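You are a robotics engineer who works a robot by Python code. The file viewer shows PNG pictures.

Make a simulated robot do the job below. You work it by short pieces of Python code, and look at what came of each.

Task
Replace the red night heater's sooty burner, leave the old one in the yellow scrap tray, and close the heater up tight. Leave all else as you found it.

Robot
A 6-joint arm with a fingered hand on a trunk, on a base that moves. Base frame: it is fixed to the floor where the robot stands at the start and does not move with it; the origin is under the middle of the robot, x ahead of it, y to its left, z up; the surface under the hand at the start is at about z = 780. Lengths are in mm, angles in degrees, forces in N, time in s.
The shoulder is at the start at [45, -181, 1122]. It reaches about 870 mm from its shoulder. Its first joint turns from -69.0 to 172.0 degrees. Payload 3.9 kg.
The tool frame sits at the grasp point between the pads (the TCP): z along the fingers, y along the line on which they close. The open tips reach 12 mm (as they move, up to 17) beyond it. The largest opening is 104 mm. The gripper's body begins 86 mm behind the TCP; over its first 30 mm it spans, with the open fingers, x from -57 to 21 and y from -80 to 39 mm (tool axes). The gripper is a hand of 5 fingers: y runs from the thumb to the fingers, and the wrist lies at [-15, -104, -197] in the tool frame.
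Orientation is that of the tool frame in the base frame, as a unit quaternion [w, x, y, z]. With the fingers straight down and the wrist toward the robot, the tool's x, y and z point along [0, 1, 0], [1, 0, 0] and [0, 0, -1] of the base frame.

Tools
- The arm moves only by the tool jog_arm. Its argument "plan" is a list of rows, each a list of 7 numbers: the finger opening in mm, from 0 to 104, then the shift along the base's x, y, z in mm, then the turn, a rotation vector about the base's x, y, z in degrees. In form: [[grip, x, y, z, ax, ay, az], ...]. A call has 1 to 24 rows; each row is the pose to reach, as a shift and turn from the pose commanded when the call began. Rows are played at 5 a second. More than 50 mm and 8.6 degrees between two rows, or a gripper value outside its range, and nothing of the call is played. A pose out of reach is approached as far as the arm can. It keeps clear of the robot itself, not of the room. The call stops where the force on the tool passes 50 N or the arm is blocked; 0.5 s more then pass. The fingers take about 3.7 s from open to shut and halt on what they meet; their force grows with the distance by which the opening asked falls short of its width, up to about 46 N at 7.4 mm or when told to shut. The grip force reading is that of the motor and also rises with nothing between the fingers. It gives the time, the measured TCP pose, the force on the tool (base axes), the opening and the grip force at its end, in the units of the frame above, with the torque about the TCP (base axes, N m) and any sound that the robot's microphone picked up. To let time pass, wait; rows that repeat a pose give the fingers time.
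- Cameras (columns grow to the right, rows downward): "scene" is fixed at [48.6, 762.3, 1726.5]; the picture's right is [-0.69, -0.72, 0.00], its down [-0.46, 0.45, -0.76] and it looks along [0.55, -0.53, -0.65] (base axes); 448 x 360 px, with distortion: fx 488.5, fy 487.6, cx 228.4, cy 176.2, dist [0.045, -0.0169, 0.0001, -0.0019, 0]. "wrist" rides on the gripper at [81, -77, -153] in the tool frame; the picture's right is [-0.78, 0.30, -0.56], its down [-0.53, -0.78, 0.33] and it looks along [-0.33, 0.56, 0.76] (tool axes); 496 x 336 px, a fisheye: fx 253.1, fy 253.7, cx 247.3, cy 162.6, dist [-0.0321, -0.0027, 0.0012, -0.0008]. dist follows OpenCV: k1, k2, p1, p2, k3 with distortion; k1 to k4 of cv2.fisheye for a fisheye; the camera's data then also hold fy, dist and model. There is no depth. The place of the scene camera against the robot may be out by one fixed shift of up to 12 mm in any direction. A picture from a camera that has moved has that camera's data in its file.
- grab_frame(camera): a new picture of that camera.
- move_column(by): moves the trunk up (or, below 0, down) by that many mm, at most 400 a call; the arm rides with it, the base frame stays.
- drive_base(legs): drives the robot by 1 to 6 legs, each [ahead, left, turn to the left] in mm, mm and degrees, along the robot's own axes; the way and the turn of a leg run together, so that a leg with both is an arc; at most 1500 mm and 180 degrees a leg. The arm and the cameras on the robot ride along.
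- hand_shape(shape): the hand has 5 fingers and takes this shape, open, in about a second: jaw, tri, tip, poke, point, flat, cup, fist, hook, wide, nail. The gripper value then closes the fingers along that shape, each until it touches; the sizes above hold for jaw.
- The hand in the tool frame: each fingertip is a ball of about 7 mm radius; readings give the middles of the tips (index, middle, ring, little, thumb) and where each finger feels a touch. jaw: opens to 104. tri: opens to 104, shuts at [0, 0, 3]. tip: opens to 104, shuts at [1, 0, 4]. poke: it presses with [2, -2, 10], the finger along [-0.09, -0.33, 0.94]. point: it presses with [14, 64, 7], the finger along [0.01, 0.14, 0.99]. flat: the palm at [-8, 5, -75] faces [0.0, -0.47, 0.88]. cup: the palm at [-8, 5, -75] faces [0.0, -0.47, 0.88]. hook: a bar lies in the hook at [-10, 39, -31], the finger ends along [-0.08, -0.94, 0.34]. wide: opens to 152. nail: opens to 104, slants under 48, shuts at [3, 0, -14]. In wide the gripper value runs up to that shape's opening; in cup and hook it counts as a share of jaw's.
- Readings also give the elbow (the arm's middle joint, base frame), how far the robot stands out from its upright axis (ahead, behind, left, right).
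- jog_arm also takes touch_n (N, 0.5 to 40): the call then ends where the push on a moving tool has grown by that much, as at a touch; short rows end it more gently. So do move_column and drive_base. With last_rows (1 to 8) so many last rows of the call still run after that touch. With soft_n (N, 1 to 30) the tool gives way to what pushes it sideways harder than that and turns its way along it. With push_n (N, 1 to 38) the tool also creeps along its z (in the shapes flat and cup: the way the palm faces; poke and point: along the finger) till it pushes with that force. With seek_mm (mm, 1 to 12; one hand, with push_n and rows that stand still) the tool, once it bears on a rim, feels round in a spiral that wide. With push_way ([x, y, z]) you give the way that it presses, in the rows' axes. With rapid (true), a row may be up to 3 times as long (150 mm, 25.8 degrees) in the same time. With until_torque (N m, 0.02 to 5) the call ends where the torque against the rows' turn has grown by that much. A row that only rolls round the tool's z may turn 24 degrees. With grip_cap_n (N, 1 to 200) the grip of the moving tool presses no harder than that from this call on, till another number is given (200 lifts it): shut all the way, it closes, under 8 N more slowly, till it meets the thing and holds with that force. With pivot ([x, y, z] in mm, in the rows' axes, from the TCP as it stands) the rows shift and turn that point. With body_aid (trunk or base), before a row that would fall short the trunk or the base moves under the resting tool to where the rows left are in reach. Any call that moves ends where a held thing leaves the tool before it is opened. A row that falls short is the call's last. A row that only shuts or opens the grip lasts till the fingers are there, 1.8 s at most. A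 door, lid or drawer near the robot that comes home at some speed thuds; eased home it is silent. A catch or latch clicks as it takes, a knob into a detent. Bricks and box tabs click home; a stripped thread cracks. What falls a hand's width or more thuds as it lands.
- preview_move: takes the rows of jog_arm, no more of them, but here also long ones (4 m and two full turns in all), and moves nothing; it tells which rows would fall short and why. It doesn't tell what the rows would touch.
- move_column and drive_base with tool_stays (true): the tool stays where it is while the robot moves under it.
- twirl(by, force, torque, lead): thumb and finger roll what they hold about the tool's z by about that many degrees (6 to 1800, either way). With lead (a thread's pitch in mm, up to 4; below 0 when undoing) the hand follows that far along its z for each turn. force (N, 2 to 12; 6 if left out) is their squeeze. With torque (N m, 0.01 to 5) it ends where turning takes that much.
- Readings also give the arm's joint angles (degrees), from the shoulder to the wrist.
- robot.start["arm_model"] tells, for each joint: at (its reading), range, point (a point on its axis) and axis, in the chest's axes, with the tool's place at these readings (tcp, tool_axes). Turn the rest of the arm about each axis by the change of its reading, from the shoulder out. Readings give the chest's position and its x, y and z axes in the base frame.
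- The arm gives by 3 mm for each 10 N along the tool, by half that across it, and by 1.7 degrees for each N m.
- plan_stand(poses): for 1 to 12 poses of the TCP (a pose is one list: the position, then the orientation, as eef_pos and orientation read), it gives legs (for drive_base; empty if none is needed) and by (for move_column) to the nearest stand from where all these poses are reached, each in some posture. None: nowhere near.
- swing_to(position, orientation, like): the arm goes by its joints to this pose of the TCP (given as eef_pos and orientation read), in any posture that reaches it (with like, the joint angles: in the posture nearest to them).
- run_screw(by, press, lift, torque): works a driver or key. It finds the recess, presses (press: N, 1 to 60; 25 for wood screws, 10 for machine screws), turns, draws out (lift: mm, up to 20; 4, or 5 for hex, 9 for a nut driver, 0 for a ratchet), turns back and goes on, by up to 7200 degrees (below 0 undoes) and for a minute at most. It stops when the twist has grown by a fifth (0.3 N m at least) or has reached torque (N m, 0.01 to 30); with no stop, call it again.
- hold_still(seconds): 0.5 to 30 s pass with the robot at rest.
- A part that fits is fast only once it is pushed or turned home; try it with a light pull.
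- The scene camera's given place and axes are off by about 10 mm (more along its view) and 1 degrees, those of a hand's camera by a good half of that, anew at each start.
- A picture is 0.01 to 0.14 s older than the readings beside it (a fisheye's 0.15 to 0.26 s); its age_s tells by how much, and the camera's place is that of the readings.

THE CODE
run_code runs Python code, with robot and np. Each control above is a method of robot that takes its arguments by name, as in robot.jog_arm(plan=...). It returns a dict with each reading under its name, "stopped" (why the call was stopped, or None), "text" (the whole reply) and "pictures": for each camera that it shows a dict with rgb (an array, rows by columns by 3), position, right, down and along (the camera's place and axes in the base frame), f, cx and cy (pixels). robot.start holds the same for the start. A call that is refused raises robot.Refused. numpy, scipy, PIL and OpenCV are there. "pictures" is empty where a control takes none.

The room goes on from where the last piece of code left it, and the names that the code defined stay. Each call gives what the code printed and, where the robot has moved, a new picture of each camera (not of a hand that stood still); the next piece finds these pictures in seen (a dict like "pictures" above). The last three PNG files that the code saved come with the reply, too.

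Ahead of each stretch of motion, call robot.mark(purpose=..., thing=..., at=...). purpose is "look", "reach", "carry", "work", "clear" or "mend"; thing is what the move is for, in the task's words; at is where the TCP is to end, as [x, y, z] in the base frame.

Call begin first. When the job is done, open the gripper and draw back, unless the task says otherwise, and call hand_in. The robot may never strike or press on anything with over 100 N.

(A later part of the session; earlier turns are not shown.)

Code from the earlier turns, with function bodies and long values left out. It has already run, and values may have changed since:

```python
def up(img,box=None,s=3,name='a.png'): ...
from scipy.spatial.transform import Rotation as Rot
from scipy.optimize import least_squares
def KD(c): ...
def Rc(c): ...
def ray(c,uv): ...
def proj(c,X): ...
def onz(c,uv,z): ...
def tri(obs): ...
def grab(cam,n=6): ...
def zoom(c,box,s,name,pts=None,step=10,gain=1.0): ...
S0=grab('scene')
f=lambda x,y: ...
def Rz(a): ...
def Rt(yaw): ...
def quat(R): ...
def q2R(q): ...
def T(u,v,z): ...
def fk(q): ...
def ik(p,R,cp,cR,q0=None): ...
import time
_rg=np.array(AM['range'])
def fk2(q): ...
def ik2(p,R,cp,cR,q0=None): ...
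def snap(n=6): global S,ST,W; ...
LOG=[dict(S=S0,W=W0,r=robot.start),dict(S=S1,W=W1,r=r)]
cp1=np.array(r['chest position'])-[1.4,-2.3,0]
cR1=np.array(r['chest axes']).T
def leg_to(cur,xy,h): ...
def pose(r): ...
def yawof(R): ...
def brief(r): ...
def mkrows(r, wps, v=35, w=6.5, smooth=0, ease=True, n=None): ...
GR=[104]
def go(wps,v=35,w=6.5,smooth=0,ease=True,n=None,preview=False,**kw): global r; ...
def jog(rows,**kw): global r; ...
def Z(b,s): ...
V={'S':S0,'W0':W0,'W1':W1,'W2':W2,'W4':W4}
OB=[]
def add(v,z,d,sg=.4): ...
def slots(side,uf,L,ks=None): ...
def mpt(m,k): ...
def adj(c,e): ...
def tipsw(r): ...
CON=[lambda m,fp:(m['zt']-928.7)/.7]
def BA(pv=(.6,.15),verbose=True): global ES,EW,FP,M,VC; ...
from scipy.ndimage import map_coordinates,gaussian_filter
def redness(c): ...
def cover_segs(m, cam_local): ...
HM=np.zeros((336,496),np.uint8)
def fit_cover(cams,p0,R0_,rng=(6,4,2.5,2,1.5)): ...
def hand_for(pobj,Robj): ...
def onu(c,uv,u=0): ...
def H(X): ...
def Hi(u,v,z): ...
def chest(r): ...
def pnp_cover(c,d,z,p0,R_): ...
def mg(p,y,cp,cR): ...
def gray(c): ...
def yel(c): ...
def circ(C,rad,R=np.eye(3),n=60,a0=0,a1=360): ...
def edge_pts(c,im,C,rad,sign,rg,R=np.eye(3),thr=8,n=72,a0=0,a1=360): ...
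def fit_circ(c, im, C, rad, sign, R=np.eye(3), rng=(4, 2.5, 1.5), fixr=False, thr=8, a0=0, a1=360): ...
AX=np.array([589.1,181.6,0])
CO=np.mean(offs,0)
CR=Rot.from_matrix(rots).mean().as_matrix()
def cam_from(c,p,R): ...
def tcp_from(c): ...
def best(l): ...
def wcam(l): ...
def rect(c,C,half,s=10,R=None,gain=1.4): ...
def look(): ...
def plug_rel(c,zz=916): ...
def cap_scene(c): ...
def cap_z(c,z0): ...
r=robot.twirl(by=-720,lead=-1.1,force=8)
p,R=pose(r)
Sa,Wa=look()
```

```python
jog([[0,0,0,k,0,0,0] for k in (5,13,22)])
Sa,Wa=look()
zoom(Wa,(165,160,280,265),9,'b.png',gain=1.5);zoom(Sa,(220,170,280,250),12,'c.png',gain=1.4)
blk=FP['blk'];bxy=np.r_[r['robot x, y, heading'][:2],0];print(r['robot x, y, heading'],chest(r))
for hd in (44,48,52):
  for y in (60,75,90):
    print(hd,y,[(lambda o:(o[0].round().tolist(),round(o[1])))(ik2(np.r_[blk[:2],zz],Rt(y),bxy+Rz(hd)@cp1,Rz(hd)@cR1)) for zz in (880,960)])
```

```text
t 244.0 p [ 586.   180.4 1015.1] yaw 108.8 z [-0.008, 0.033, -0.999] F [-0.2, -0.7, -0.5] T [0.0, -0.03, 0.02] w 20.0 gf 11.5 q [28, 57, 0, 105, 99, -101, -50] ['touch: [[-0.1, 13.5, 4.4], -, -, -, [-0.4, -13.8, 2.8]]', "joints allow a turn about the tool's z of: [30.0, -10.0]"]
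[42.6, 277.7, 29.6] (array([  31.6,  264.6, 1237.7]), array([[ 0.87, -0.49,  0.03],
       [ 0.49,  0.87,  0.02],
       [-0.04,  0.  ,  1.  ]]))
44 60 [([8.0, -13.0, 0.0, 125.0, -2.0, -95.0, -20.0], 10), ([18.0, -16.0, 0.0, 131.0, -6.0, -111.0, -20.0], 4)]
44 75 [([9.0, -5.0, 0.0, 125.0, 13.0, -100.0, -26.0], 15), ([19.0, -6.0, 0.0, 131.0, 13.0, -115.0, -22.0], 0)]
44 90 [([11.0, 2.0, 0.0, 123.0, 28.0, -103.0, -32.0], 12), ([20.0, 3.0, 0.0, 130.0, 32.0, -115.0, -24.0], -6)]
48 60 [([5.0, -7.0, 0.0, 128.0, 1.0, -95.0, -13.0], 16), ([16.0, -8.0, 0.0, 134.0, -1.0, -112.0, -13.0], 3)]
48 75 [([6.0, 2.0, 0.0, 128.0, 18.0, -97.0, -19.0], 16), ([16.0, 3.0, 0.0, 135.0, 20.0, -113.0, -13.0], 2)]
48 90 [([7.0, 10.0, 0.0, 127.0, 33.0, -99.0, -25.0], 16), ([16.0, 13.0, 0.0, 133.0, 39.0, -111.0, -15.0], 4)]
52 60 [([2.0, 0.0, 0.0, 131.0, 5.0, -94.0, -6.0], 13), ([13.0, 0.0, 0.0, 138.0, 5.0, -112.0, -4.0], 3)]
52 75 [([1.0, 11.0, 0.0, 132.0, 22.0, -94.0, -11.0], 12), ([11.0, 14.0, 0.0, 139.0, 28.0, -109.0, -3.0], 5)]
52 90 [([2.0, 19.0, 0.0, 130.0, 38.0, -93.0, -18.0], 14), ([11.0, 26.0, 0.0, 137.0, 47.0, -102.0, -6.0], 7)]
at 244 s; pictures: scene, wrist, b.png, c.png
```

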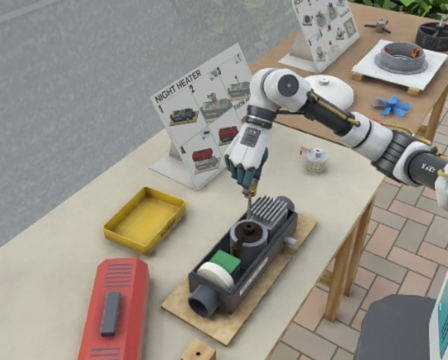

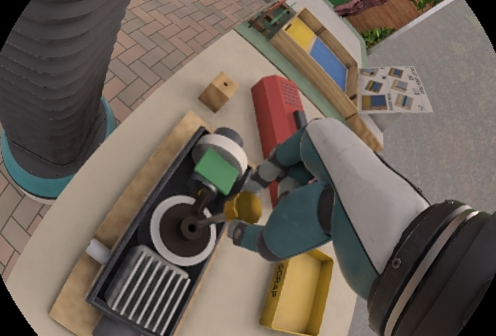

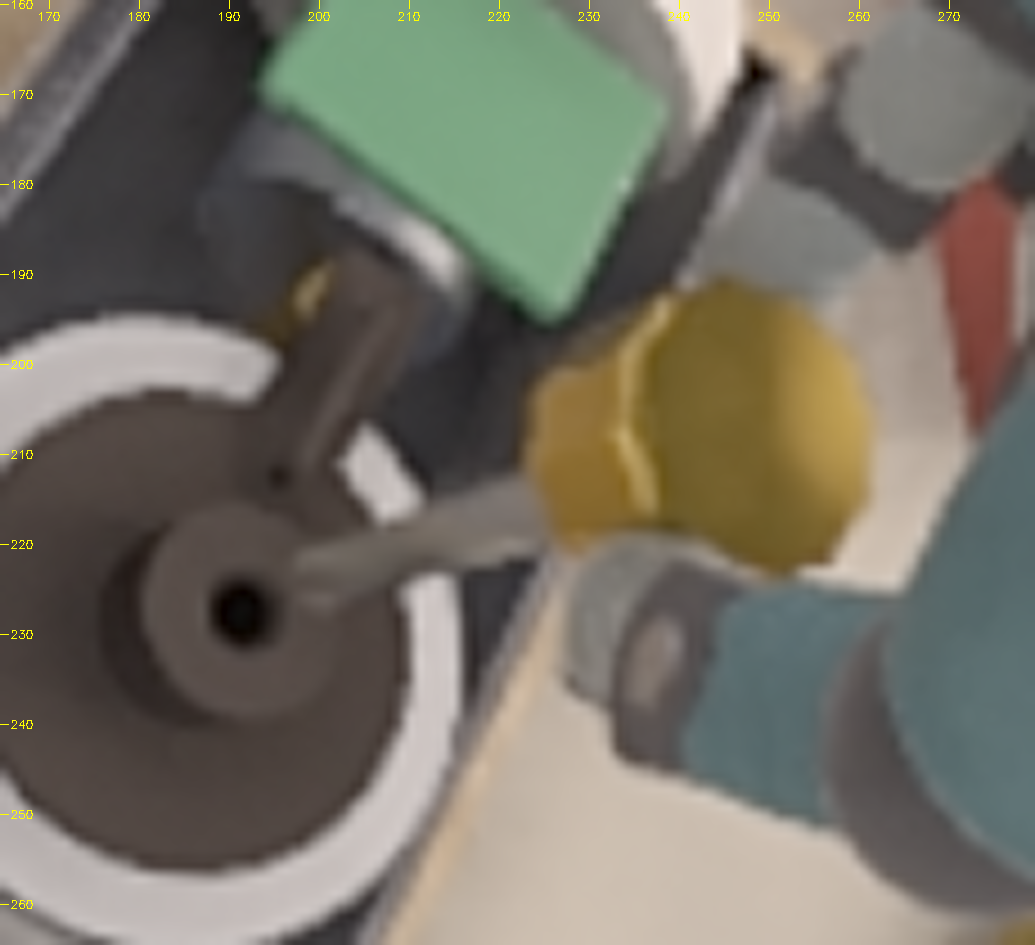

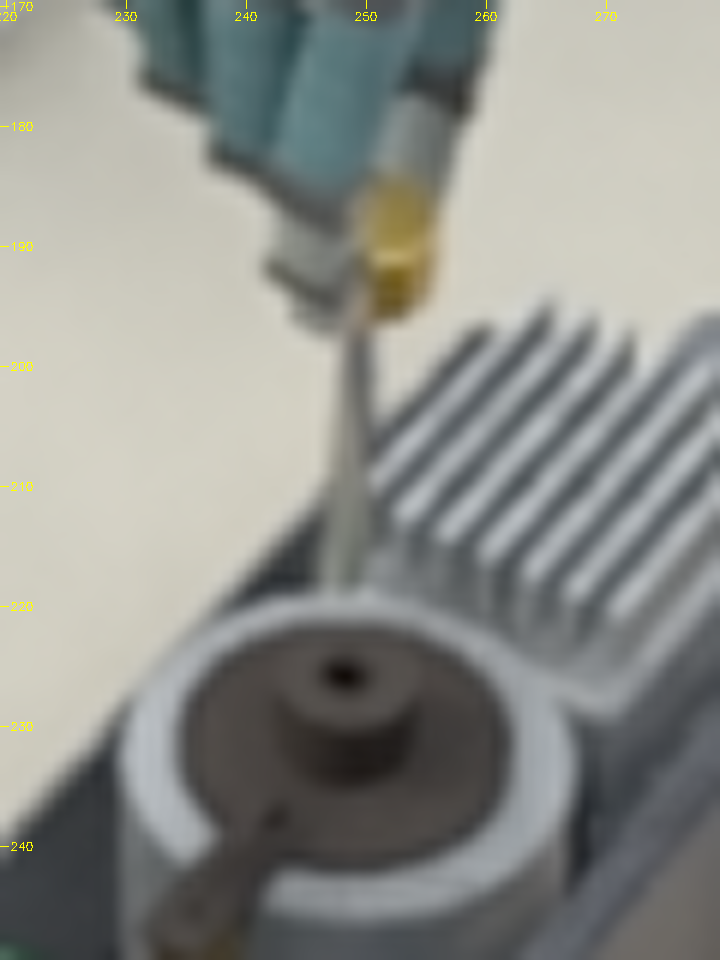

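```python
L_out=LOG[-1]
p,R=pose(r);Rhold=Rz(-yawof(R))@R
print('boss hole',tri([(Sa,Z((220,170),12)(345,676)),(Wa,Z((165,160),9)(242,612))]),'tip',tri([(Sa,Z((220,170),12)(343,580)),(Wa,Z((165,160),9)(322,578))]))
hd=48;b2=bxy+Rz(12.4)@[-15,0,0];h0=r['robot x, y, heading'][2]
p2=b2+Rz(hd-h0)@(p-bxy);y2=yawof(R)+hd-h0;q=r['joint angles'];ok=True
for s in np.linspace(0,1,8):
    q,m,pts=ik2(p2+(np.r_[blk[:2],952]-p2)*s,Rz(y2+(75-y2)*s)@Rhold,b2+Rz(hd)@cp1,Rz(hd)@cR1,q);print(q.round(),round(m));ok&=m>0
if ok:
    r=robot.drive_base(legs=[leg_to(r['robot x, y, heading'],b2,hd)]);brief(r);print(r['robot x, y, heading'])
    Sa,Wa=look()
    go([(np.r_[blk[:2],952],Rz(75)@Rhold,0)],v=25,preview=True)
    zoom(Wa,(165,160,280,265),9,'b.png',gain=1.2)
```

```text
boss hole (array([588.16, 183.33, 900.58]), [array([0.3, 0.2]), array([0.7, 0.3])]) tip (array([588.18, 183.87, 926.62]), [array([0.6, 0.4]), array([1.5, 0.5])])
[  28.   56.    0.  104.   99. -102.  -51.] 13
[ 23.  58.   0. 110.  96. -94. -43.] 21
[ 19.  57.   0. 117.  91. -87. -33.] 27
[ 15.  54.   0. 122.  82. -84. -23.] 22
[ 14.  48.   0. 127.  71. -86. -14.] 17
[ 13.  37.   0. 131.  58. -93.  -8.] 13
[  14.   23.    0.  133.   42. -101.   -7.] 11
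[  14.    7.    0.  133.   24. -107.  -11.] 8
t 245.6 p [ 576.   356.5 1015.1] yaw 127.5 z [-0.015, 0.033, -0.999] F [0.4, -0.7, -0.9] T [0.0, 0.02, 0.03] w 20.0 gf 11.9 q [28, 57, 0, 105, 99, -101, -50] ['touch: [[-0.2, 12.9, 3.7], -, -, -, [0.1, -13.6, 2.9]]']
[28.7, 276.7, 48.3]
10 every row is in reach
fingertips at the last pose, as now bent (base frame): [[459.0, 477.0, 949.0], [462.0, 455.0, 1012.0], [477.0, 447.0, 1019.0], [488.0, 443.0, 1023.0], [450.0, 442.0, 949.0]]
at 246 s; pictures: scene, wrist, b.png
```

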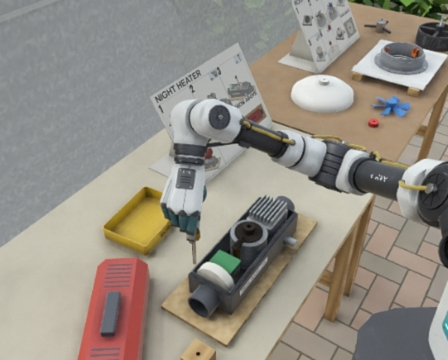

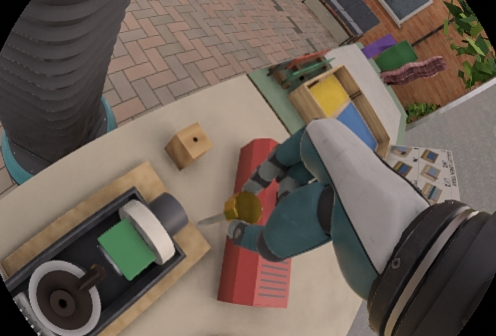

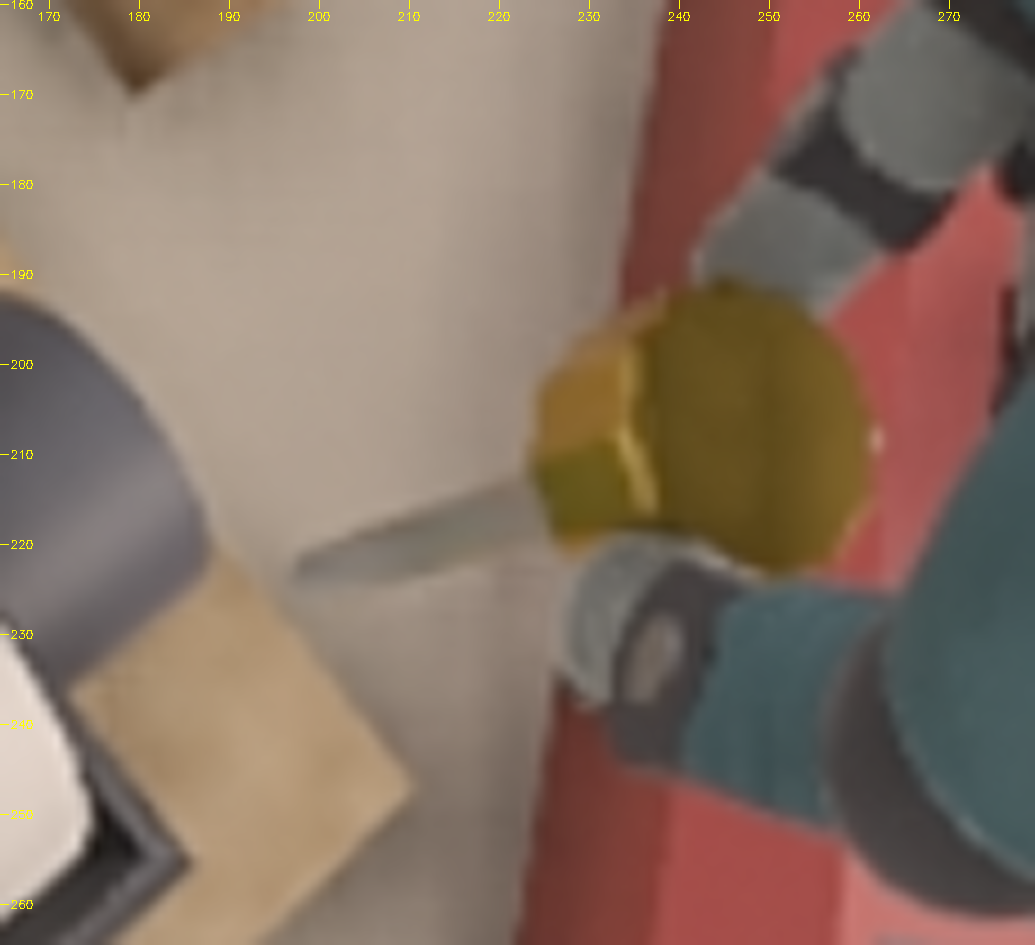

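```python
def blob(c,X,rad=4.5):
    im=gray(c);u=proj(c,X);x0,y0=np.round(u).astype(int)
    if not(8<x0<im.shape[1]-8 and 8<y0<im.shape[0]-5):return None
    sub=gaussian_filter(im,1)[y0-4:y0+5,x0-4:x0+5];j,i=np.unravel_index(sub.argmin(),sub.shape)
    C=onz(c,(x0-4+i,y0-4+j),X[2]);a=fit_circ(c,im,C,rad,-1,rng=(2,1.5,1.2))
    return a
def greenness(c):
    a=c['rgb'].astype(float);return gaussian_filter(a[...,1]-a[...,0],.4)
def orange(c):
    a=c['rgb'].astype(float);return gaussian_filter(a[...,0]-a[...,2],.4)
def line_edge(c,im,A,B,inside,rg=3,thr=5,n=14):
    P_=A+(B-A)*np.linspace(0,1,n)[:,None];u=proj(c,P_);t=proj(c,P_+(B-A)*.01)-u;i_=proj(c,P_+inside)-u
    nn=np.c_[-t[:,1],t[:,0]];nn/=np.linalg.norm(nn,axis=1)[:,None];nn*=np.sign((nn*i_).sum(1))[:,None];ss=np.arange(-rg,rg+.01,.1);o=[]
    for j in range(n):
        if not(4<u[j,0]<im.shape[1]-5 and 4<u[j,1]<im.shape[0]-5):continue
        if c['model']=='fisheye' and HM[int(u[j,1]),int(u[j,0])]:continue
        q=u[j]+ss[:,None]*nn[j];g=map_coordinates(im,(q+.7*nn[j])[:,::-1].T,order=1)-map_coordinates(im,(q-.7*nn[j])[:,::-1].T,order=1);k=g.argmax()
        if g[k]>thr and 0<k<len(ss)-1:
            w=np.clip(g-.7*g[k],0,None)*(abs(ss-ss[k])<1.2);o.append((P_[j],nn[j],w@q/w.sum()))
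    return o
def corner(c,im,X,d1,d2,l=(4,35)):
    off=np.zeros(3)
    for a,b in((d1,d2),(d2,d1)):
        o=line_edge(c,im,X+a*l[0],X+a*l[1],b)
        if len(o)<10:return None
        e=[(onz(c,u,X[2])-X)@b for _,_,u in o]
        if np.median(abs(e-np.median(e)))>.5:return None
        off+=b*np.median(e)
    return proj(c,X+off)
for k,i in dict(W0=0,W1=1,W2=2,W4=4,W5=5,W11=12,W12=13).items(): V[k]=cam_from(LOG[i]['W'],*pose(LOG[i]['r']))
OB[:]=[o for o in OB if not(o[0]=='S' and o[1] in('fl',))]
def autoadd(i,boss=False,ring=True):
    l=LOG[i];c=wcam(l);k='L%d'%i;V[k]=cam_from(l['W'],*pose(l['r']));got=[];eu,ev=Rz(M['yaw']).T[:2]
    if ring:
      try:
        b=fit_circ(c,gray(c),FP['ch'],44,1,rng=(5,3,2,1.5))
        if abs(b[1]-44)<.6 and b[3]<.3:OB.append((k,'ch',proj(c,b[0]),.4));got.append('ch')
      except Exception:pass
    try:
        a=blob(c,FP['blk'])
        if a and 3<a[1]<6 and len(a[2])>60:OB.append((k,'blk',proj(c,a[0]),.25));got.append('blk%.1f'%a[1])
    except Exception:pass
    if boss:
        a=blob(c,AX+[0,0,900]);OB.append((k,'boss',proj(c,a[0]),.25));got.append('boss%.1f'%a[1])
    for su in(1,-1):
        u=corner(c,greenness(c),FP['pcb1' if su>0 else 'pcb2'],-su*eu,ev,(3,25))
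        if u is not None:OB.append((k,'pcb1' if su>0 else 'pcb2',u,.6));got.append('pcb')
        for sv in(1,-1):
            u=corner(c,orange(c),mpt(M,('bd',sv,su)),-su*eu,-sv*ev)
            if u is not None:OB.append((k,('bd',sv,su),u,1.0));got.append('bd')
    print(k,got)
for i in range(14,len(LOG)):autoadd(i,boss=i>=len(LOG)-2)
a=blob(adj(L_out['S'],ES),AX+[0,0,900]);OB.append(('S','boss',proj(adj(L_out['S'],ES),a[0]),.2))
CON+=[lambda m,fp:(fp['boss']-fp['ch'])[:2]/.3]
t0=time.time();BA(pv=(.7,.15));print(time.time()-t0)
zoom(Sa,(175,215,215,275),14,'a.png',step=5)
```

```text
L14 ['ch', 'pcb', 'bd']
L15 ['ch', 'pcb', 'bd', 'pcb', 'bd']
L16 ['ch', 'pcb', 'bd', 'pcb', 'bd']
L17 ['ch', 'pcb', 'pcb', 'bd']
L18 ['pcb', 'bd']
L19 ['ch', 'pcb', 'bd', 'pcb', 'bd']
L20 ['ch', 'blk4.0', 'pcb', 'pcb', 'bd']
L21 ['ch', 'blk4.3', 'pcb', 'bd']
L22 ['ch', 'blk4.1', 'pcb', 'bd']
L23 ['blk3.8', 'pcb', 'bd', 'bd']
L24 ['blk4.4', 'boss4.9', 'pcb', 'pcb', 'bd', 'bd']
L25 ['ch', 'blk3.7', 'boss4.5', 'pcb', 'bd', 'pcb', 'bd']
rms 0.6649051424593575 EW [ 0.9  -1.07 -9.44 -0.17  0.31 -0.23] [0.55 0.51 0.74 0.1  0.09 0.09] ES [-4.48 12.93 -8.73  0.44  0.02 -0.07]
W0 [ 0.18  0.66 -0.35 -0.04  0.12 -0.02]
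W1 [ 0.2  -0.18 -0.68  0.01  0.1   0.02]
W2 [-0.35 -0.25 -0.21  0.06 -0.08 -0.02]
W4 [ 0.51  0.22  0.48  0.03 -0.06  0.03]
W5 [-0.45  0.19  0.21 -0.15 -0.06  0.05]
W12 [ 0.15  0.48 -0.43 -0.07 -0.05 -0.2 ]
W11 [-0.62  0.33  0.1  -0.03 -0.16  0.05]
L14 [ 0.12 -1.23  0.13  0.21  0.02  0.01]
L15 [ 0.23  0.36 -0.03 -0.04  0.02 -0.07]
L16 [-0.46 -0.3  -0.04  0.04 -0.06  0.04]
L17 [-0.07 -1.97  0.71  0.21  0.06  0.13]
L18 [ 0.67 -0.08  0.33 -0.02  0.18 -0.  ]
L19 [ 0.06 -0.02  0.21  0.02  0.03 -0.02]
L20 [ 0.15 -0.22  0.03  0.03 -0.01 -0.13]
L21 [ 0.39  0.67 -0.66 -0.01  0.13  0.03]
L22 [ 0.35  0.36 -0.16 -0.01  0.04 -0.05]
L23 [-0.68  0.27  0.07 -0.11 -0.19 -0.01]
L24 [-0.1   0.27  0.79 -0.23  0.06 -0.02]
L25 [-0.29 -0.58 -0.72  0.09 -0.06  0.14]
{'cx': (586.2, 0.5), 'cy': (190.6, 0.4), 'yaw': (12.6, 0.1), 'zt': (929.0, 0.6), 'L': (154.5, 0.3), 'wt': (35.7, 0.1), 'wb': (57.5, 0.2), 'zs': (904.9, 0.7), 'zl': (851.0, 1.0), 'ws': (28.0, 0.1), 's0': (135.3, 0.3), 'ds': (12.0, 0.0), 'hl': (48.7, 0.4), 'hw': (12.4, 0.4), 'hz': (945.8, 1.1), 'bl': (219.9, 0.4), 'bw': (89.8, 0.2), 'bz': (790.1, 0.9)}
{'blk': [454.4, 459.3, 838.9], 'blkc': [484.1, 440.5, 838.7], 'blkd': [435.7, 429.8, 838.6], 'boss': [588.4, 182.2, 900.2], 'cardL': [1017.9, 130.6, 1044.4], 'cardR': [1097.0, -281.8, 1044.7], 'ch': [587.8, 181.9, 879.1], 'nb': [702.4, -231.8, 845.9], 'pcb1': [600.2, 265.9, 874.9], 'pcb2': [541.4, 253.3, 874.0], 'plug': [587.4, 182.8, 916.9]}
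  big L18 ('bd', 1, 1) [0.67 1.  ]
  big L24 ('bd', -1, -1) [ 1.47 -0.46]
8.977996826171875
at 246 s; pictures: a.png
```

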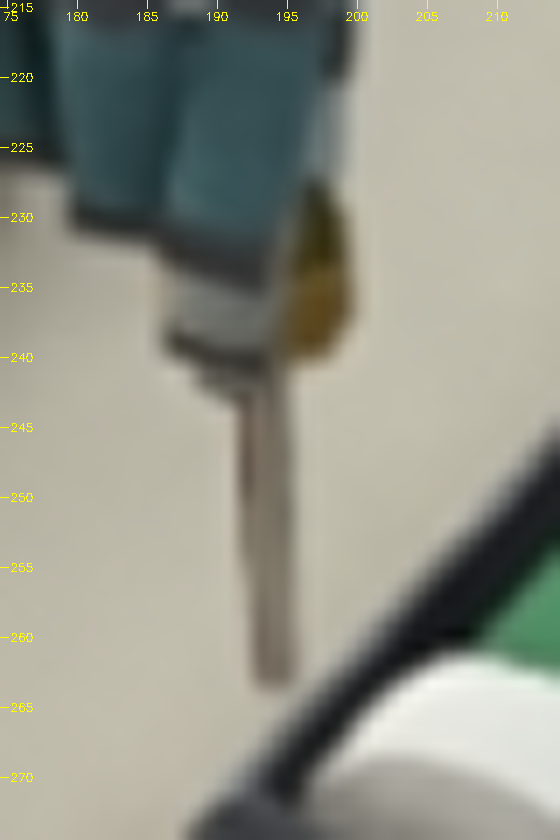

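```python
c0=np.array([M['cx'],M['cy'],M['zt']]);AX=np.array([588.0,182.0,0]);blk=FP['blk'].copy()
def true_pose(c):
    # TCP pose that belongs to a refined camera
    R2=Rc(c);R=Rot.from_rotvec(np.radians(EW[3:])).as_matrix()@R2;pos=c['position']-R.T@EW[:3];Rt_=R.T@CR.T;return pos-Rt_@CO,Rt_
Sa=adj(LOG[-1]['S'],ES);Wa=VC['L25'];p,R=true_pose(Wa)
tip,e=tri([(Sa,(194.1,262.8)),(Wa,(200.2,223.3))]);tipT=R.T@(tip-p);print(p,tip,e,tipT,tip-p)
Rg=Rz(75-yawof(R))@R
go([(np.r_[(p[:2]+blk[:2])/2,985],Rz(-26)@R,0),(blk+[0,0,25]-Rg@tipT,Rg,0),(blk+[0,0,9]-Rg@tipT,Rg,0)],v=18,w=5.5,smooth=.8)
Sa,Wa=look();p,R=pose(r);print(p+R@tipT)
zoom(Wa,(165,190,240,255),14,'b.png',gain=1.2,step=5,pts=proj(Wa,[blk,p+R@tipT]));zoom(Sa,(175,315,220,360),18,'a.png',step=5,pts=proj(Sa,[blk,p+R@tipT]))
```

```text
[ 575.01  355.9  1015.57] [574.67 359.93 925.36] [array([0.3, 0.1]), array([0.5, 0.3])] [-1.72  0.08 90.28] [ -0.33   4.03 -90.2 ]
t 248.9 p [450.  455.  938.5] yaw 75.2 z [0.014, 0.032, -0.999] F [0.3, 0.8, -0.8] T [-0.02, 0.01, 0.0] w 20.5 gf 12.1 q [11, 6, 0, 135, 22, -106, -13] ['touch: [[0.8, 13.4, 3.9], -, -, -, [0.2, -13.4, 2.8]]', "joints allow a turn about the tool's z of: [10.0, -60.0]"]
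[452.98 457.56 848.29]
at 249 s; pictures: scene, wrist, b.png, a.png
```

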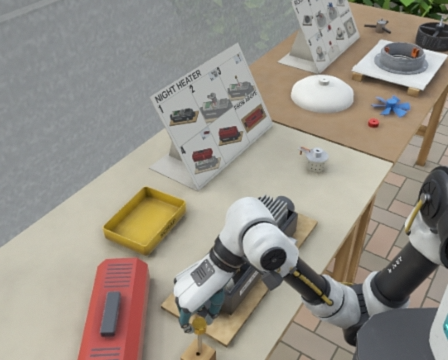

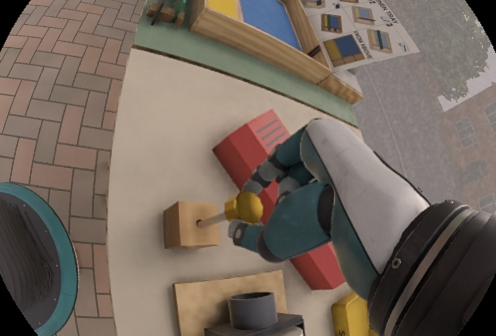

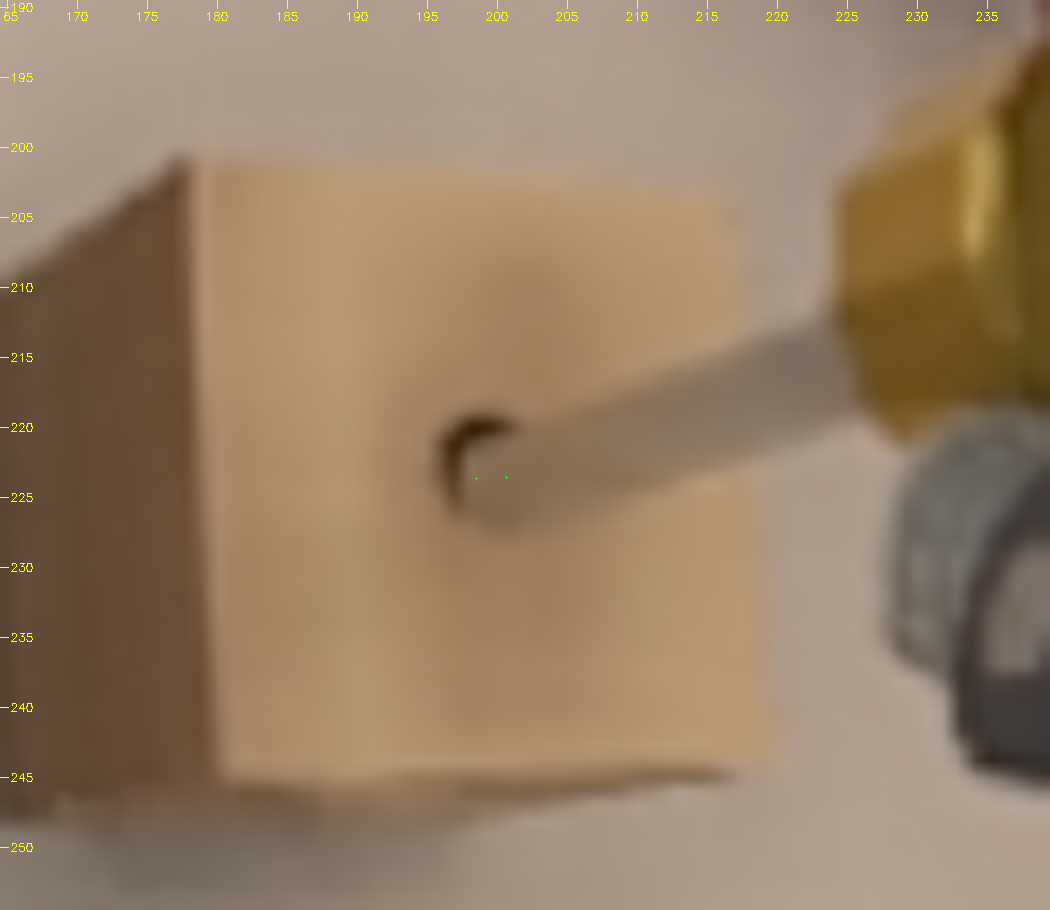

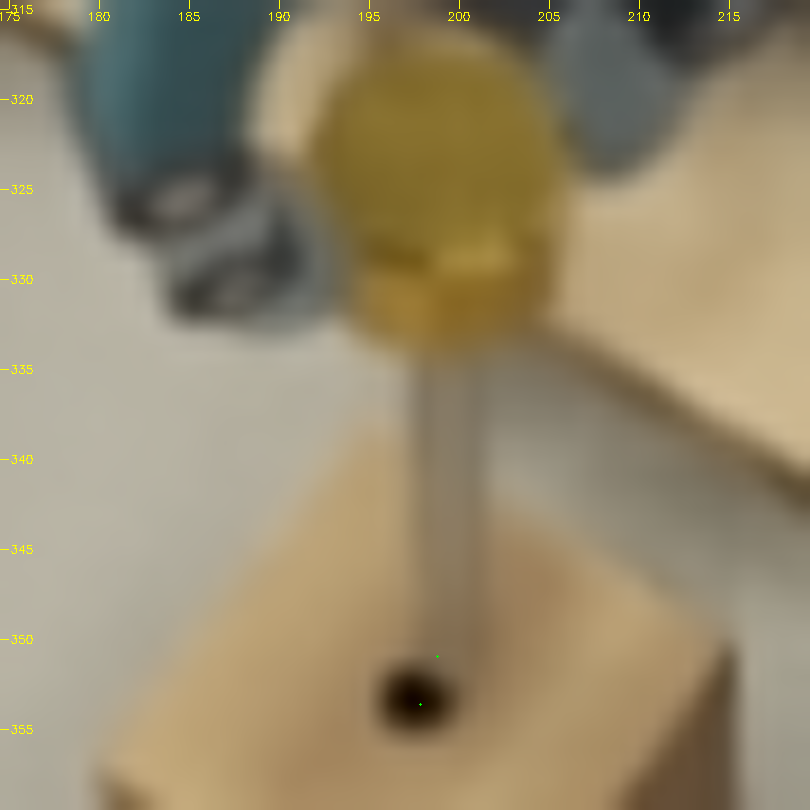

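```python
def lateral(c,uv_from,uv_to,zz):
    a=onz(c,uv_from,zz[0]);b=onz(c,uv_to,zz[1]);d=ray(c,uv_to);n=np.array([-d[1],d[0],0]);n/=np.linalg.norm(n);return n[:2],(b-a)@n,(b-a)[:2]
cs=np.array([onz(Wa,u,839) for u in [(177.7,200.2),(217.2,203.7),(220.5,244.2),(180.2,245.2)]]);hc=proj(Wa,cs.mean(0));print(hc,cs)
l1=lateral(Wa,(200.6,223.9),(199.3,222.9),(848,839));l2=lateral(Sa,(199.35,350.2),(197.6,353.3),(848,839))
print(l1,l2,np.linalg.solve([l1[0],l2[0]],[l1[1],l2[1]]))
a=fit_circ(Wa,yel(Wa),p+R@[0,0,-3],13.4,1);print(a[0],a[1])
t_,e=tri([(Sa,(199.35,350.2)),(Wa,(200.6,223.9))]);c_,e2=tri([(Sa,(198.9,322.6)),(Wa,proj(Wa,a[0]))]);print(t_,e,c_,e2)
```

```text
[199.44 223.28] [[425.47 479.13 839.  ]
 [474.82 488.85 839.  ]
 [485.08 441.29 839.  ]
 [436.41 430.54 839.  ]]
(array([-0.52,  0.85]), np.float64(1.5053686330748628), array([2.17, 3.08])) (array([0.61, 0.79]), np.float64(3.798673242126401), array([1.65, 3.52])) [2.2 3.1]
[450.77 455.05 941.5 ] 13.407495375981453
[452.14 456.62 850.6 ] [array([0.1, 0.1]), array([0.2, 0. ])] [450.65 454.74 942.31] [array([0.1, 0.2]), array([0.4, 0.1])]
at 249 s; pictures: none, as the robot has not moved
```

```python
piv=(R@tipT).tolist()
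jog([[0,1.5,2.1,-1,-.6,.6,0],[0,2.2,3.1,-3,-.85,.9,0]]+[[0,2.2,3.1,-k,-.85,.9,0] for k in (5,7,9,11,13,16,20)],pivot=piv,touch_n=2.5)
Sa,Wa=look();p,R=pose(r);print(p+R@tipT)
zoom(Wa,(165,190,240,255),14,'b.png',gain=1.2,step=5);zoom(Sa,(175,315,220,360),18,'a.png',step=5)
```

```text
t 251.2 p [454.2 458.8 920.4] yaw 75.2 z [-0.001, 0.022, -1.0] F [0.6, -0.8, -1.7] T [-0.03, 0.01, 0.03] w 20.5 gf 12.0 q [10, 5, 0, 132, 22, -103, -14] ['touch: [[0.5, 13.2, 4.3], -, -, -, [-0.1, -13.2, 2.9]]', "joints allow a turn about the tool's z of: [10.0, -60.0]"]
[455.78 460.45 830.14]
at 251 s; pictures: scene, wrist, b.png, a.png
```

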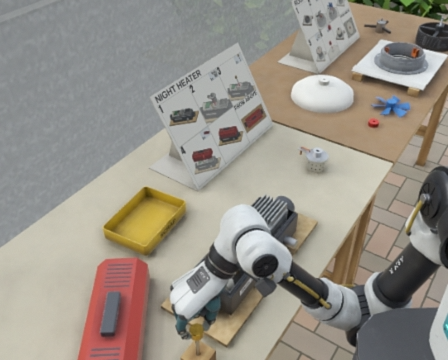

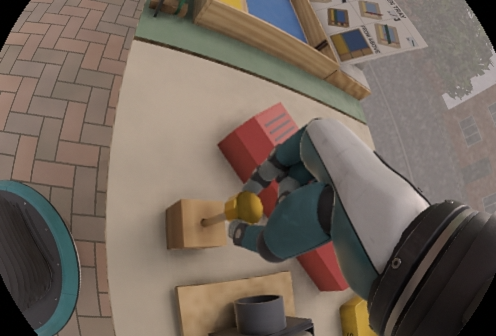

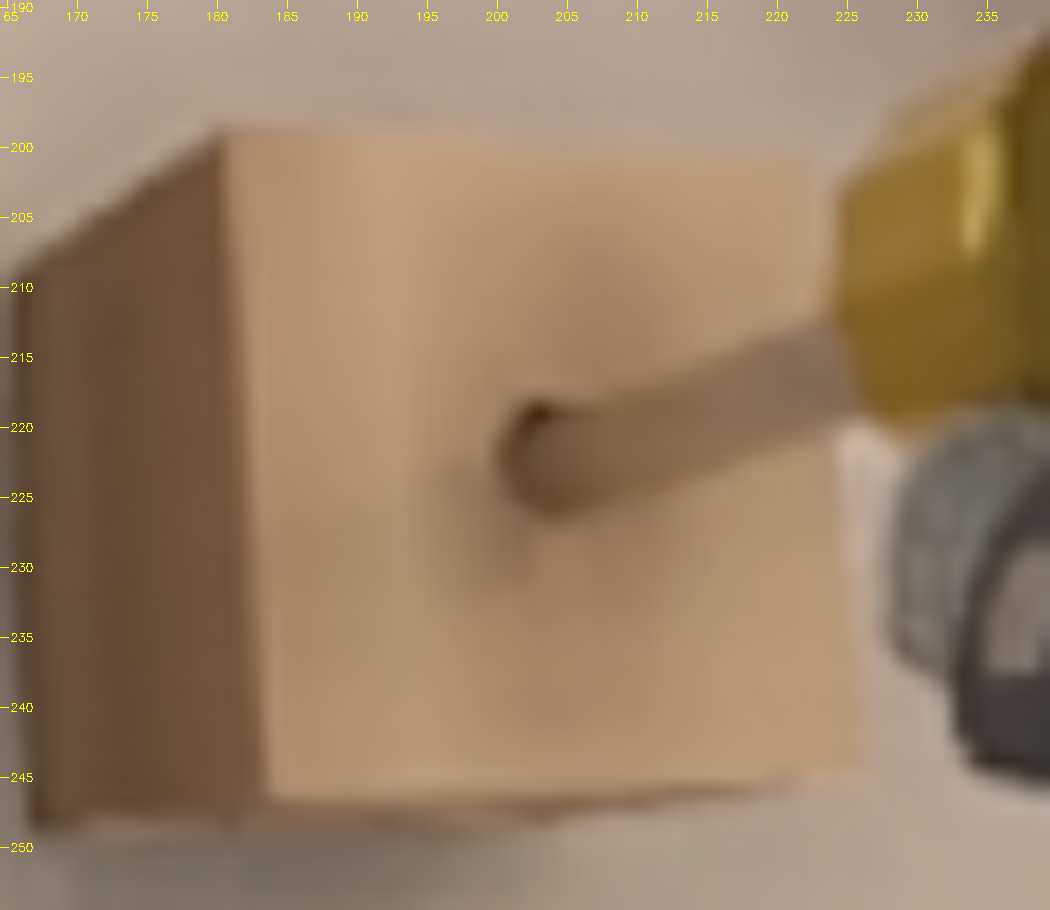

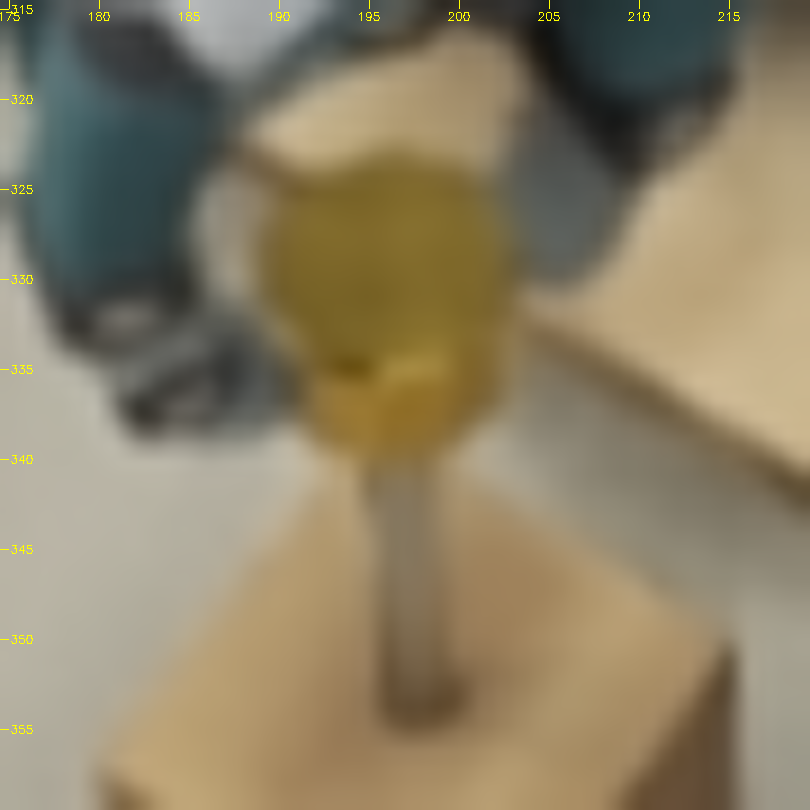

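```python
robot.mark(purpose='carry',thing="glow plug",at=[454,459,875])
jog([[0,0,0,-k,0,0,0] for k in (3,7,12,17,22,27,32,36,40,44,48,52,56,60)],touch_n=3)
Sa,Wa=look();p,R=pose(r);print(p+R@tipT);r_blk=r
```

```text
t 254.3 p [454.3 461.  872.1] yaw 75.2 z [0.001, 0.022, -1.0] F [0.1, -0.6, 0.2] T [0.01, 0.02, -0.03] w 20.6 gf 12.6 q [5, 4, 0, 127, 20, -94, -18] ['touch: [[-0.2, 12.2, 3.9], -, -, -, [0.0, -12.5, 2.3]]', "joints allow a turn about the tool's z of: [10.0, -60.0]", "stopped in row 13: the force on the tool changed by as much as was asked; the commanded pose now lies on the row's line, as far along as the tool got"]
[456.06 462.63 781.84]
at 254 s; pictures: scene, wrist
```

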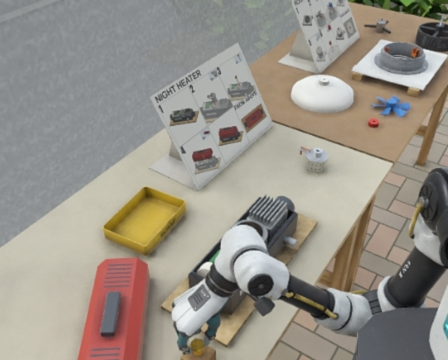

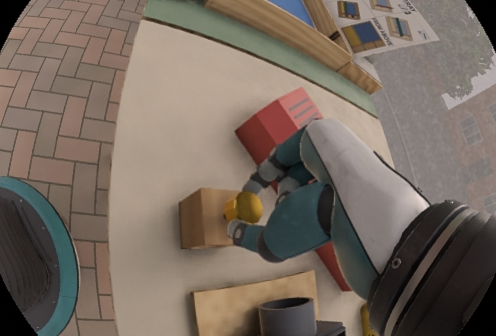

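```python
Sa0=adj(S0,ES);W4a=VC['W4']
tc=[tri([(Sa0,f(*a)),(W4a,f(*b))]) for a,b in [((312,684),(598,146)),((437,562),(793,284)),((556,603),(755,407)),((437,738),(517,252))]]
for t in tc:print(t)
TRAY=np.mean([t[0] for t in tc],0);print(TRAY,Rz(-12.3)@TRAY)
nb=FP['nb'];z=Z((190,155),14)
pe,e=tri([(Sa0,Z((285,130),16)(264,281)),(VC['W1'],z(568,212))]);pb,e2=tri([(Sa0,Z((285,130),16)(252,392)),(VC['W1'],z(474,262))])
print(pe,e,pb,e2,[(np.degrees(np.arctan2(*(x-nb)[1::-1])),np.hypot(*(x-nb)[:2])) for x in (pe,pb)])
_rg[1,0]=-10
groups={'E':[(AX+[0,0,895],25)],'E2':[(AX+[0,0,965],25)],'F':[(np.r_[TRAY[:2]+[-12,-10],850],20)],'F2':[(np.r_[TRAY[:2]+[-12,-10],910],20)],'G':[(nb+[0,0,-5],-58)],'G2':[(nb+[-10,30,90],-55)]}
out=[]
for bu in (85,100,115):
  for bv in (230,250,265,280):
    for hd in (30,32,34,36):
        cp=T(bu,bv,0)+Rz(hd)@cp1;cR=Rz(hd)@cR1
        ms={g:max(mg(x[0],x[1],cp,cR) for x in L) for g,L in groups.items()}
        out.append((min(ms.values()),bu,bv,hd,{g:round(v) for g,v in ms.items()}))
out.sort(key=lambda x:-x[0])
for o in out[:10]:print(o[1:])
```

```text
(array([897.64, 393.6 , 817.55]), [array([-0.1, -0.4]), array([-0.4,  0.3])])
(array([954.95, 220.42, 815.58]), [array([-0.1, -0.4]), array([-0.4,  0.2])])
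(array([828.11, 181.08, 822.1 ]), [array([-0.2, -0.4]), array([-0.5,  0.3])])
(array([773.58, 354.7 , 818.8 ]), [array([-0.4, -0.6]), array([-0.7,  0.6])])
[863.57 287.45 818.51] [904.98  96.88 818.51]
[ 756.51 -224.2   832.62] [array([0.2, 0.2]), array([ 0.1, -0.3])] [ 756.46 -223.72  806.7 ] [array([0., 0.]), array([ 0. , -0.1])] [(np.float64(7.950678517618913), np.float64(54.6681048649292)), (np.float64(8.457252331650727), np.float64(54.679938195217936))]
(85, 250, 30, {'E': 23, 'E2': 17, 'F': -19, 'F2': -4, 'G': 24, 'G2': -2})
(85, 230, 30, {'E': 23, 'E2': 17, 'F': -19, 'F2': -4, 'G': 27, 'G2': -3})
(85, 265, 30, {'E': 23, 'E2': 17, 'F': -20, 'F2': -5, 'G': 21, 'G2': 35})
(85, 280, 30, {'E': 23, 'E2': 17, 'F': -21, 'F2': -6, 'G': 18, 'G2': 33})
(100, 280, 30, {'E': 22, 'E2': -3, 'F': -7, 'F2': 11, 'G': 22, 'G2': -28})
(85, 280, 32, {'E': 24, 'E2': -18, 'F': -16, 'F2': 2, 'G': 20, 'G2': -29})
(100, 265, 30, {'E': 22, 'E2': 13, 'F': -5, 'F2': 11, 'G': 25, 'G2': -35})
(100, 230, 30, {'E': 20, 'E2': 14, 'F': -5, 'F2': 11, 'G': 29, 'G2': -36})
(85, 265, 32, {'E': 23, 'E2': 15, 'F': -15, 'F2': 4, 'G': 23, 'G2': -37})
(100, 250, 30, {'E': 20, 'E2': 13, 'F': -5, 'F2': 11, 'G': 27, 'G2': -40})
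at 254 s; pictures: none, as the robot has not moved
```

```python
_rg[1,0]=-23
p,R=pose(r);b1=T(106,260,0);h1=29.6;cur=r['robot x, y, heading'];B2=list(cur)
pre=np.r_[cur[:2],0]+Rz(cur[2]-h1)@(AX+[0,0,938]-b1);ypre=22+cur[2]-h1;print(pre,ypre)
wpA=[(np.r_[p[:2]*.6+pre[:2]*.4,938],Rt(62),70),(pre,Rt(ypre),42)]
go([(p+[0,0,32],R,44)]+wpA,v=25,preview=True)
robot.mark(purpose='clear',thing="glow plug",at=(p+[0,0,32]).tolist())
jog([[40,0,0,0,0,0,0],[44,0,0,5,0,0,0],[48,0,0,18,0,0,0],[52,0,0,34,0,0,0]])
Sa,Wa=look();L_blk=LOG[-1]
robot.mark(purpose='reach',thing="sooty burner",at=(AX+[0,0,896]).tolist())
r=robot.hand_shape(shape='tri');GR[0]=104
go(wpA,v=25,smooth=1)
r=robot.drive_base(legs=[leg_to(r['robot x, y, heading'],b1,h1)]);brief(r);print(r['robot x, y, heading'])
Sa,Wa=look()
zoom(Wa,(130,150,280,290),8,'b.png',gain=1.6,pts=proj(Wa,np.r_[circ(AX+[0,0,900],13,n=24),circ(AX+[0,0,882],34,n=36),circ(AX+[0,0,882],13,n=24)]))
```

```text
[570.46 360.16 938.  ] 40.699999999999996
10 every row is in reach
fingertips at the last pose, as now bent (base frame): [[583.0, 371.0, 933.0], [574.0, 353.0, 996.0], [583.0, 338.0, 1003.0], [590.0, 328.0, 1007.0], [556.0, 348.0, 934.0]]
t 256.4 p [454.4 461.1 907.3] yaw 74.9 z [-0.004, 0.017, -1.0] F [0.4, -0.5, 0.5] T [-0.01, 0.0, 0.05] w 50.5 gf 0.1 q [9, 5, 0, 130, 21, -101, -15] ["joints allow a turn about the tool's z of: [10.0, -60.0]"]
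t 259.5 p [570.9 355.9 933.3] yaw 40.8 z [0.006, 0.004, -1.0] F [-0.5, 0.3, -0.9] T [-0.02, 0.0, 0.01] w 39.9 gf 0.1 q [0, 44, 0, 130, 28, -85, 33] ["joints allow a turn about the tool's z of: [70.0, -100.0]"]
t 261.1 p [588.2 182.1 935.5] yaw 22.2 z [0.008, 0.002, -1.0] F [0.3, -0.5, 0.3] T [0.0, 0.02, 0.04] w 41.0 gf 0.0 q [0, 44, 0, 130, 28, -85, 33] []
[49.1, 273.8, 29.5]
at 261 s; pictures: scene, wrist, b.png
```

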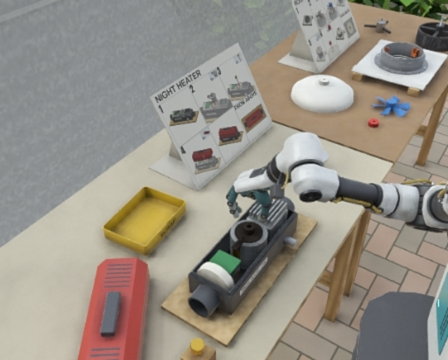

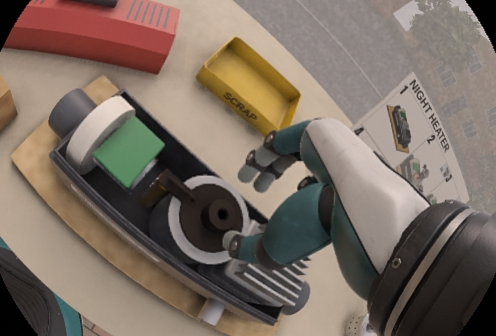

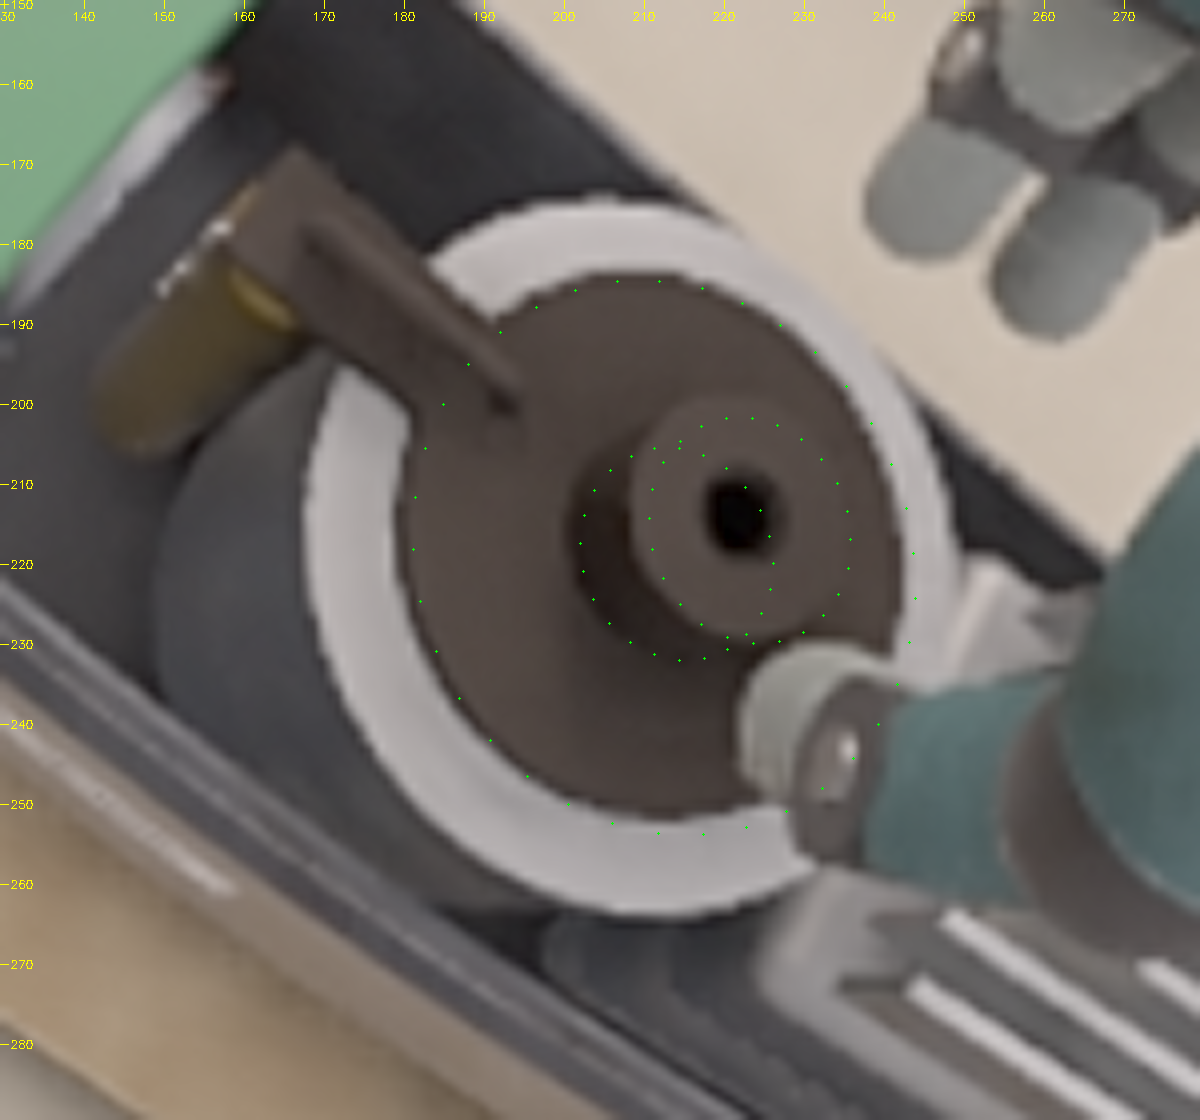

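```python
def localize(l=None,ring=True,extra=[]):
    l=l or LOG[-1];c=wcam(l);c_=c;eu,ev=Rz(M['yaw']).T[:2]
    for it in range(2):
        o=[]
        if ring:
          try:
            b=fit_circ(c,gray(c),FP['ch'],44,1,rng=(5,3,2,1.5))
            if abs(b[1]-44)<.7 and b[3]<.3:o.append((FP['ch'],proj(c,b[0]),.3))
          except Exception:pass
        for su in(1,-1):
            X=FP['pcb1' if su>0 else 'pcb2'];u=corner(c,greenness(c),X,-su*eu,ev,(3,25))
            if u is not None:o.append((X,u,.5))
            for sv in(1,-1):
                X=mpt(M,('bd',sv,su));u=corner(c,orange(c),X,-su*eu,-sv*ev)
                if u is not None:o.append((X,u,1.))
        o+=extra
        if not o:break
        s=least_squares(lambda x:np.r_[np.ravel([(proj(adj(c_,x),X)-u)/sg for X,u,sg in o]),x[:3]/.8,x[3:]/.15],np.zeros(6));c=adj(c_,s.x)
    p,R=true_pose(c);print('localized',len(o),p,p-pose(l['r'])[0]);return c,p,R
c,p,R=localize();L_seat=LOG[-1];z=Z((130,150),8)
a=blob(c,AX+[0,0,900]);print('hole',a[0],a[1])
for n,u,zz in [('armL',(222,240),882),('armR',(297,147),882),('pipe end',(320,238),887),('pipe in',(510,400),887)]:
    X=onz(c,z(*u),zz);print(n,Rz(-M['yaw'])@(X-AX))
tg=AX+[0,0,896.5]-Rt(22)[:,1]*.7
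d=tg-p
jog([[41,*(d*k),0,0,0] for k in (.12,.35,.6,.82,.95,1)])
Sa,Wa=look();c,p,R=localize();print(R.T@(AX+[0,0,900]-p))
```

```text
localized 5 [588.63 180.48 935.72] [ 0.43 -1.62  0.22]
hole [589.09 182.11 900.  ] 5.403446966696153
armL [ -6.85  63.44 882.  ]
armR [  8.25  63.57 882.  ]
pipe end [ -0.78  55.16 887.  ]
pipe in [ -0.64  26.65 887.  ]
t 262.7 p [587.8 183.5 895.8] yaw 22.3 z [0.006, 0.001, -1.0] F [0.1, 0.0, 0.8] T [0.01, 0.0, -0.01] w 41.3 gf 0.0 q [-2, 37, 0, 127, 23, -82, 28] ["joints allow a turn about the tool's z of: [80.0, -100.0]"]
localized 5 [587.36 182.76 896.02] [-0.44 -0.74  0.22]
[-0.95  0.32 -3.98]
at 263 s; pictures: scene, wrist
```

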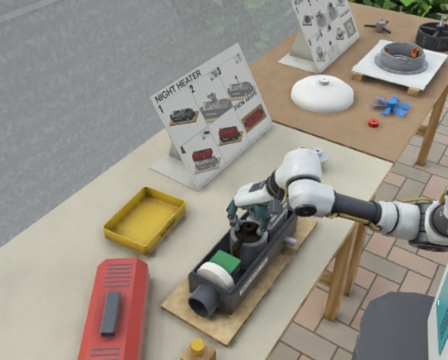

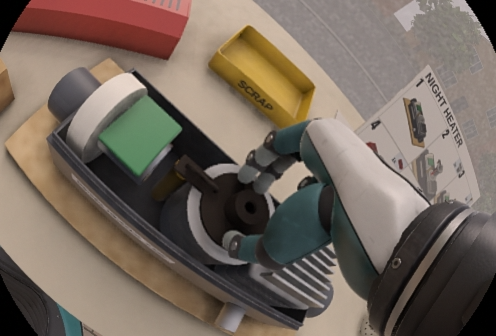

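```python
jog([[0,0,0,0,0,0,0]],grip_cap_n=22)
Sa,Wa=look();L_g=LOG[-1];zoom(Wa,(150,140,290,275),7,'a.png',gain=1.6)
robot.mark(purpose='work',thing="sooty burner",at=(AX+[0,0,960]).tolist())
jog([[0,0,0,k,0,0,0] for k in (1.5,3.5,6,9,13,17,21,25)],touch_n=20)
Sa,Wa=look();zoom(Wa,(150,140,290,275),7,'b.png',gain=1.6);zoom(Sa,(220,195,280,265),12,'c.png',gain=1.4)
```

```text
t 264.5 p [587.8 183.2 895.5] yaw 22.3 z [0.006, 0.001, -1.0] F [1.3, -0.1, 0.2] T [0.01, -0.01, 0.03] w 18.7 gf 18.0 q [-3, 38, 0, 127, 23, -81, 28] ['mean force: [0.41, -0.16, 0.15]', 'touch: [[7.2, 11.7, 5.1], [-6.5, 11.9, 4.7], -, -, [1.4, -13.4, 2.3]]', "joints allow a turn about the tool's z of: [80.0, -100.0]"]
t 266.5 p [587.4 183.8 921.9] yaw 22.3 z [0.006, 0.001, -1.0] F [-1.1, -0.2, -2.8] T [0.02, 0.0, 0.02] w 17.1 gf 21.9 q [-1, 41, 0, 129, 26, -84, 31] ['touch: [[8.6, 11.9, 3.2], [-5.8, 12.2, 3.9], -, -, [1.2, -12.9, 2.7]]', "joints allow a turn about the tool's z of: [70.0, -100.0]"]
at 266 s; pictures: scene, wrist, a.png, b.png, c.png
```

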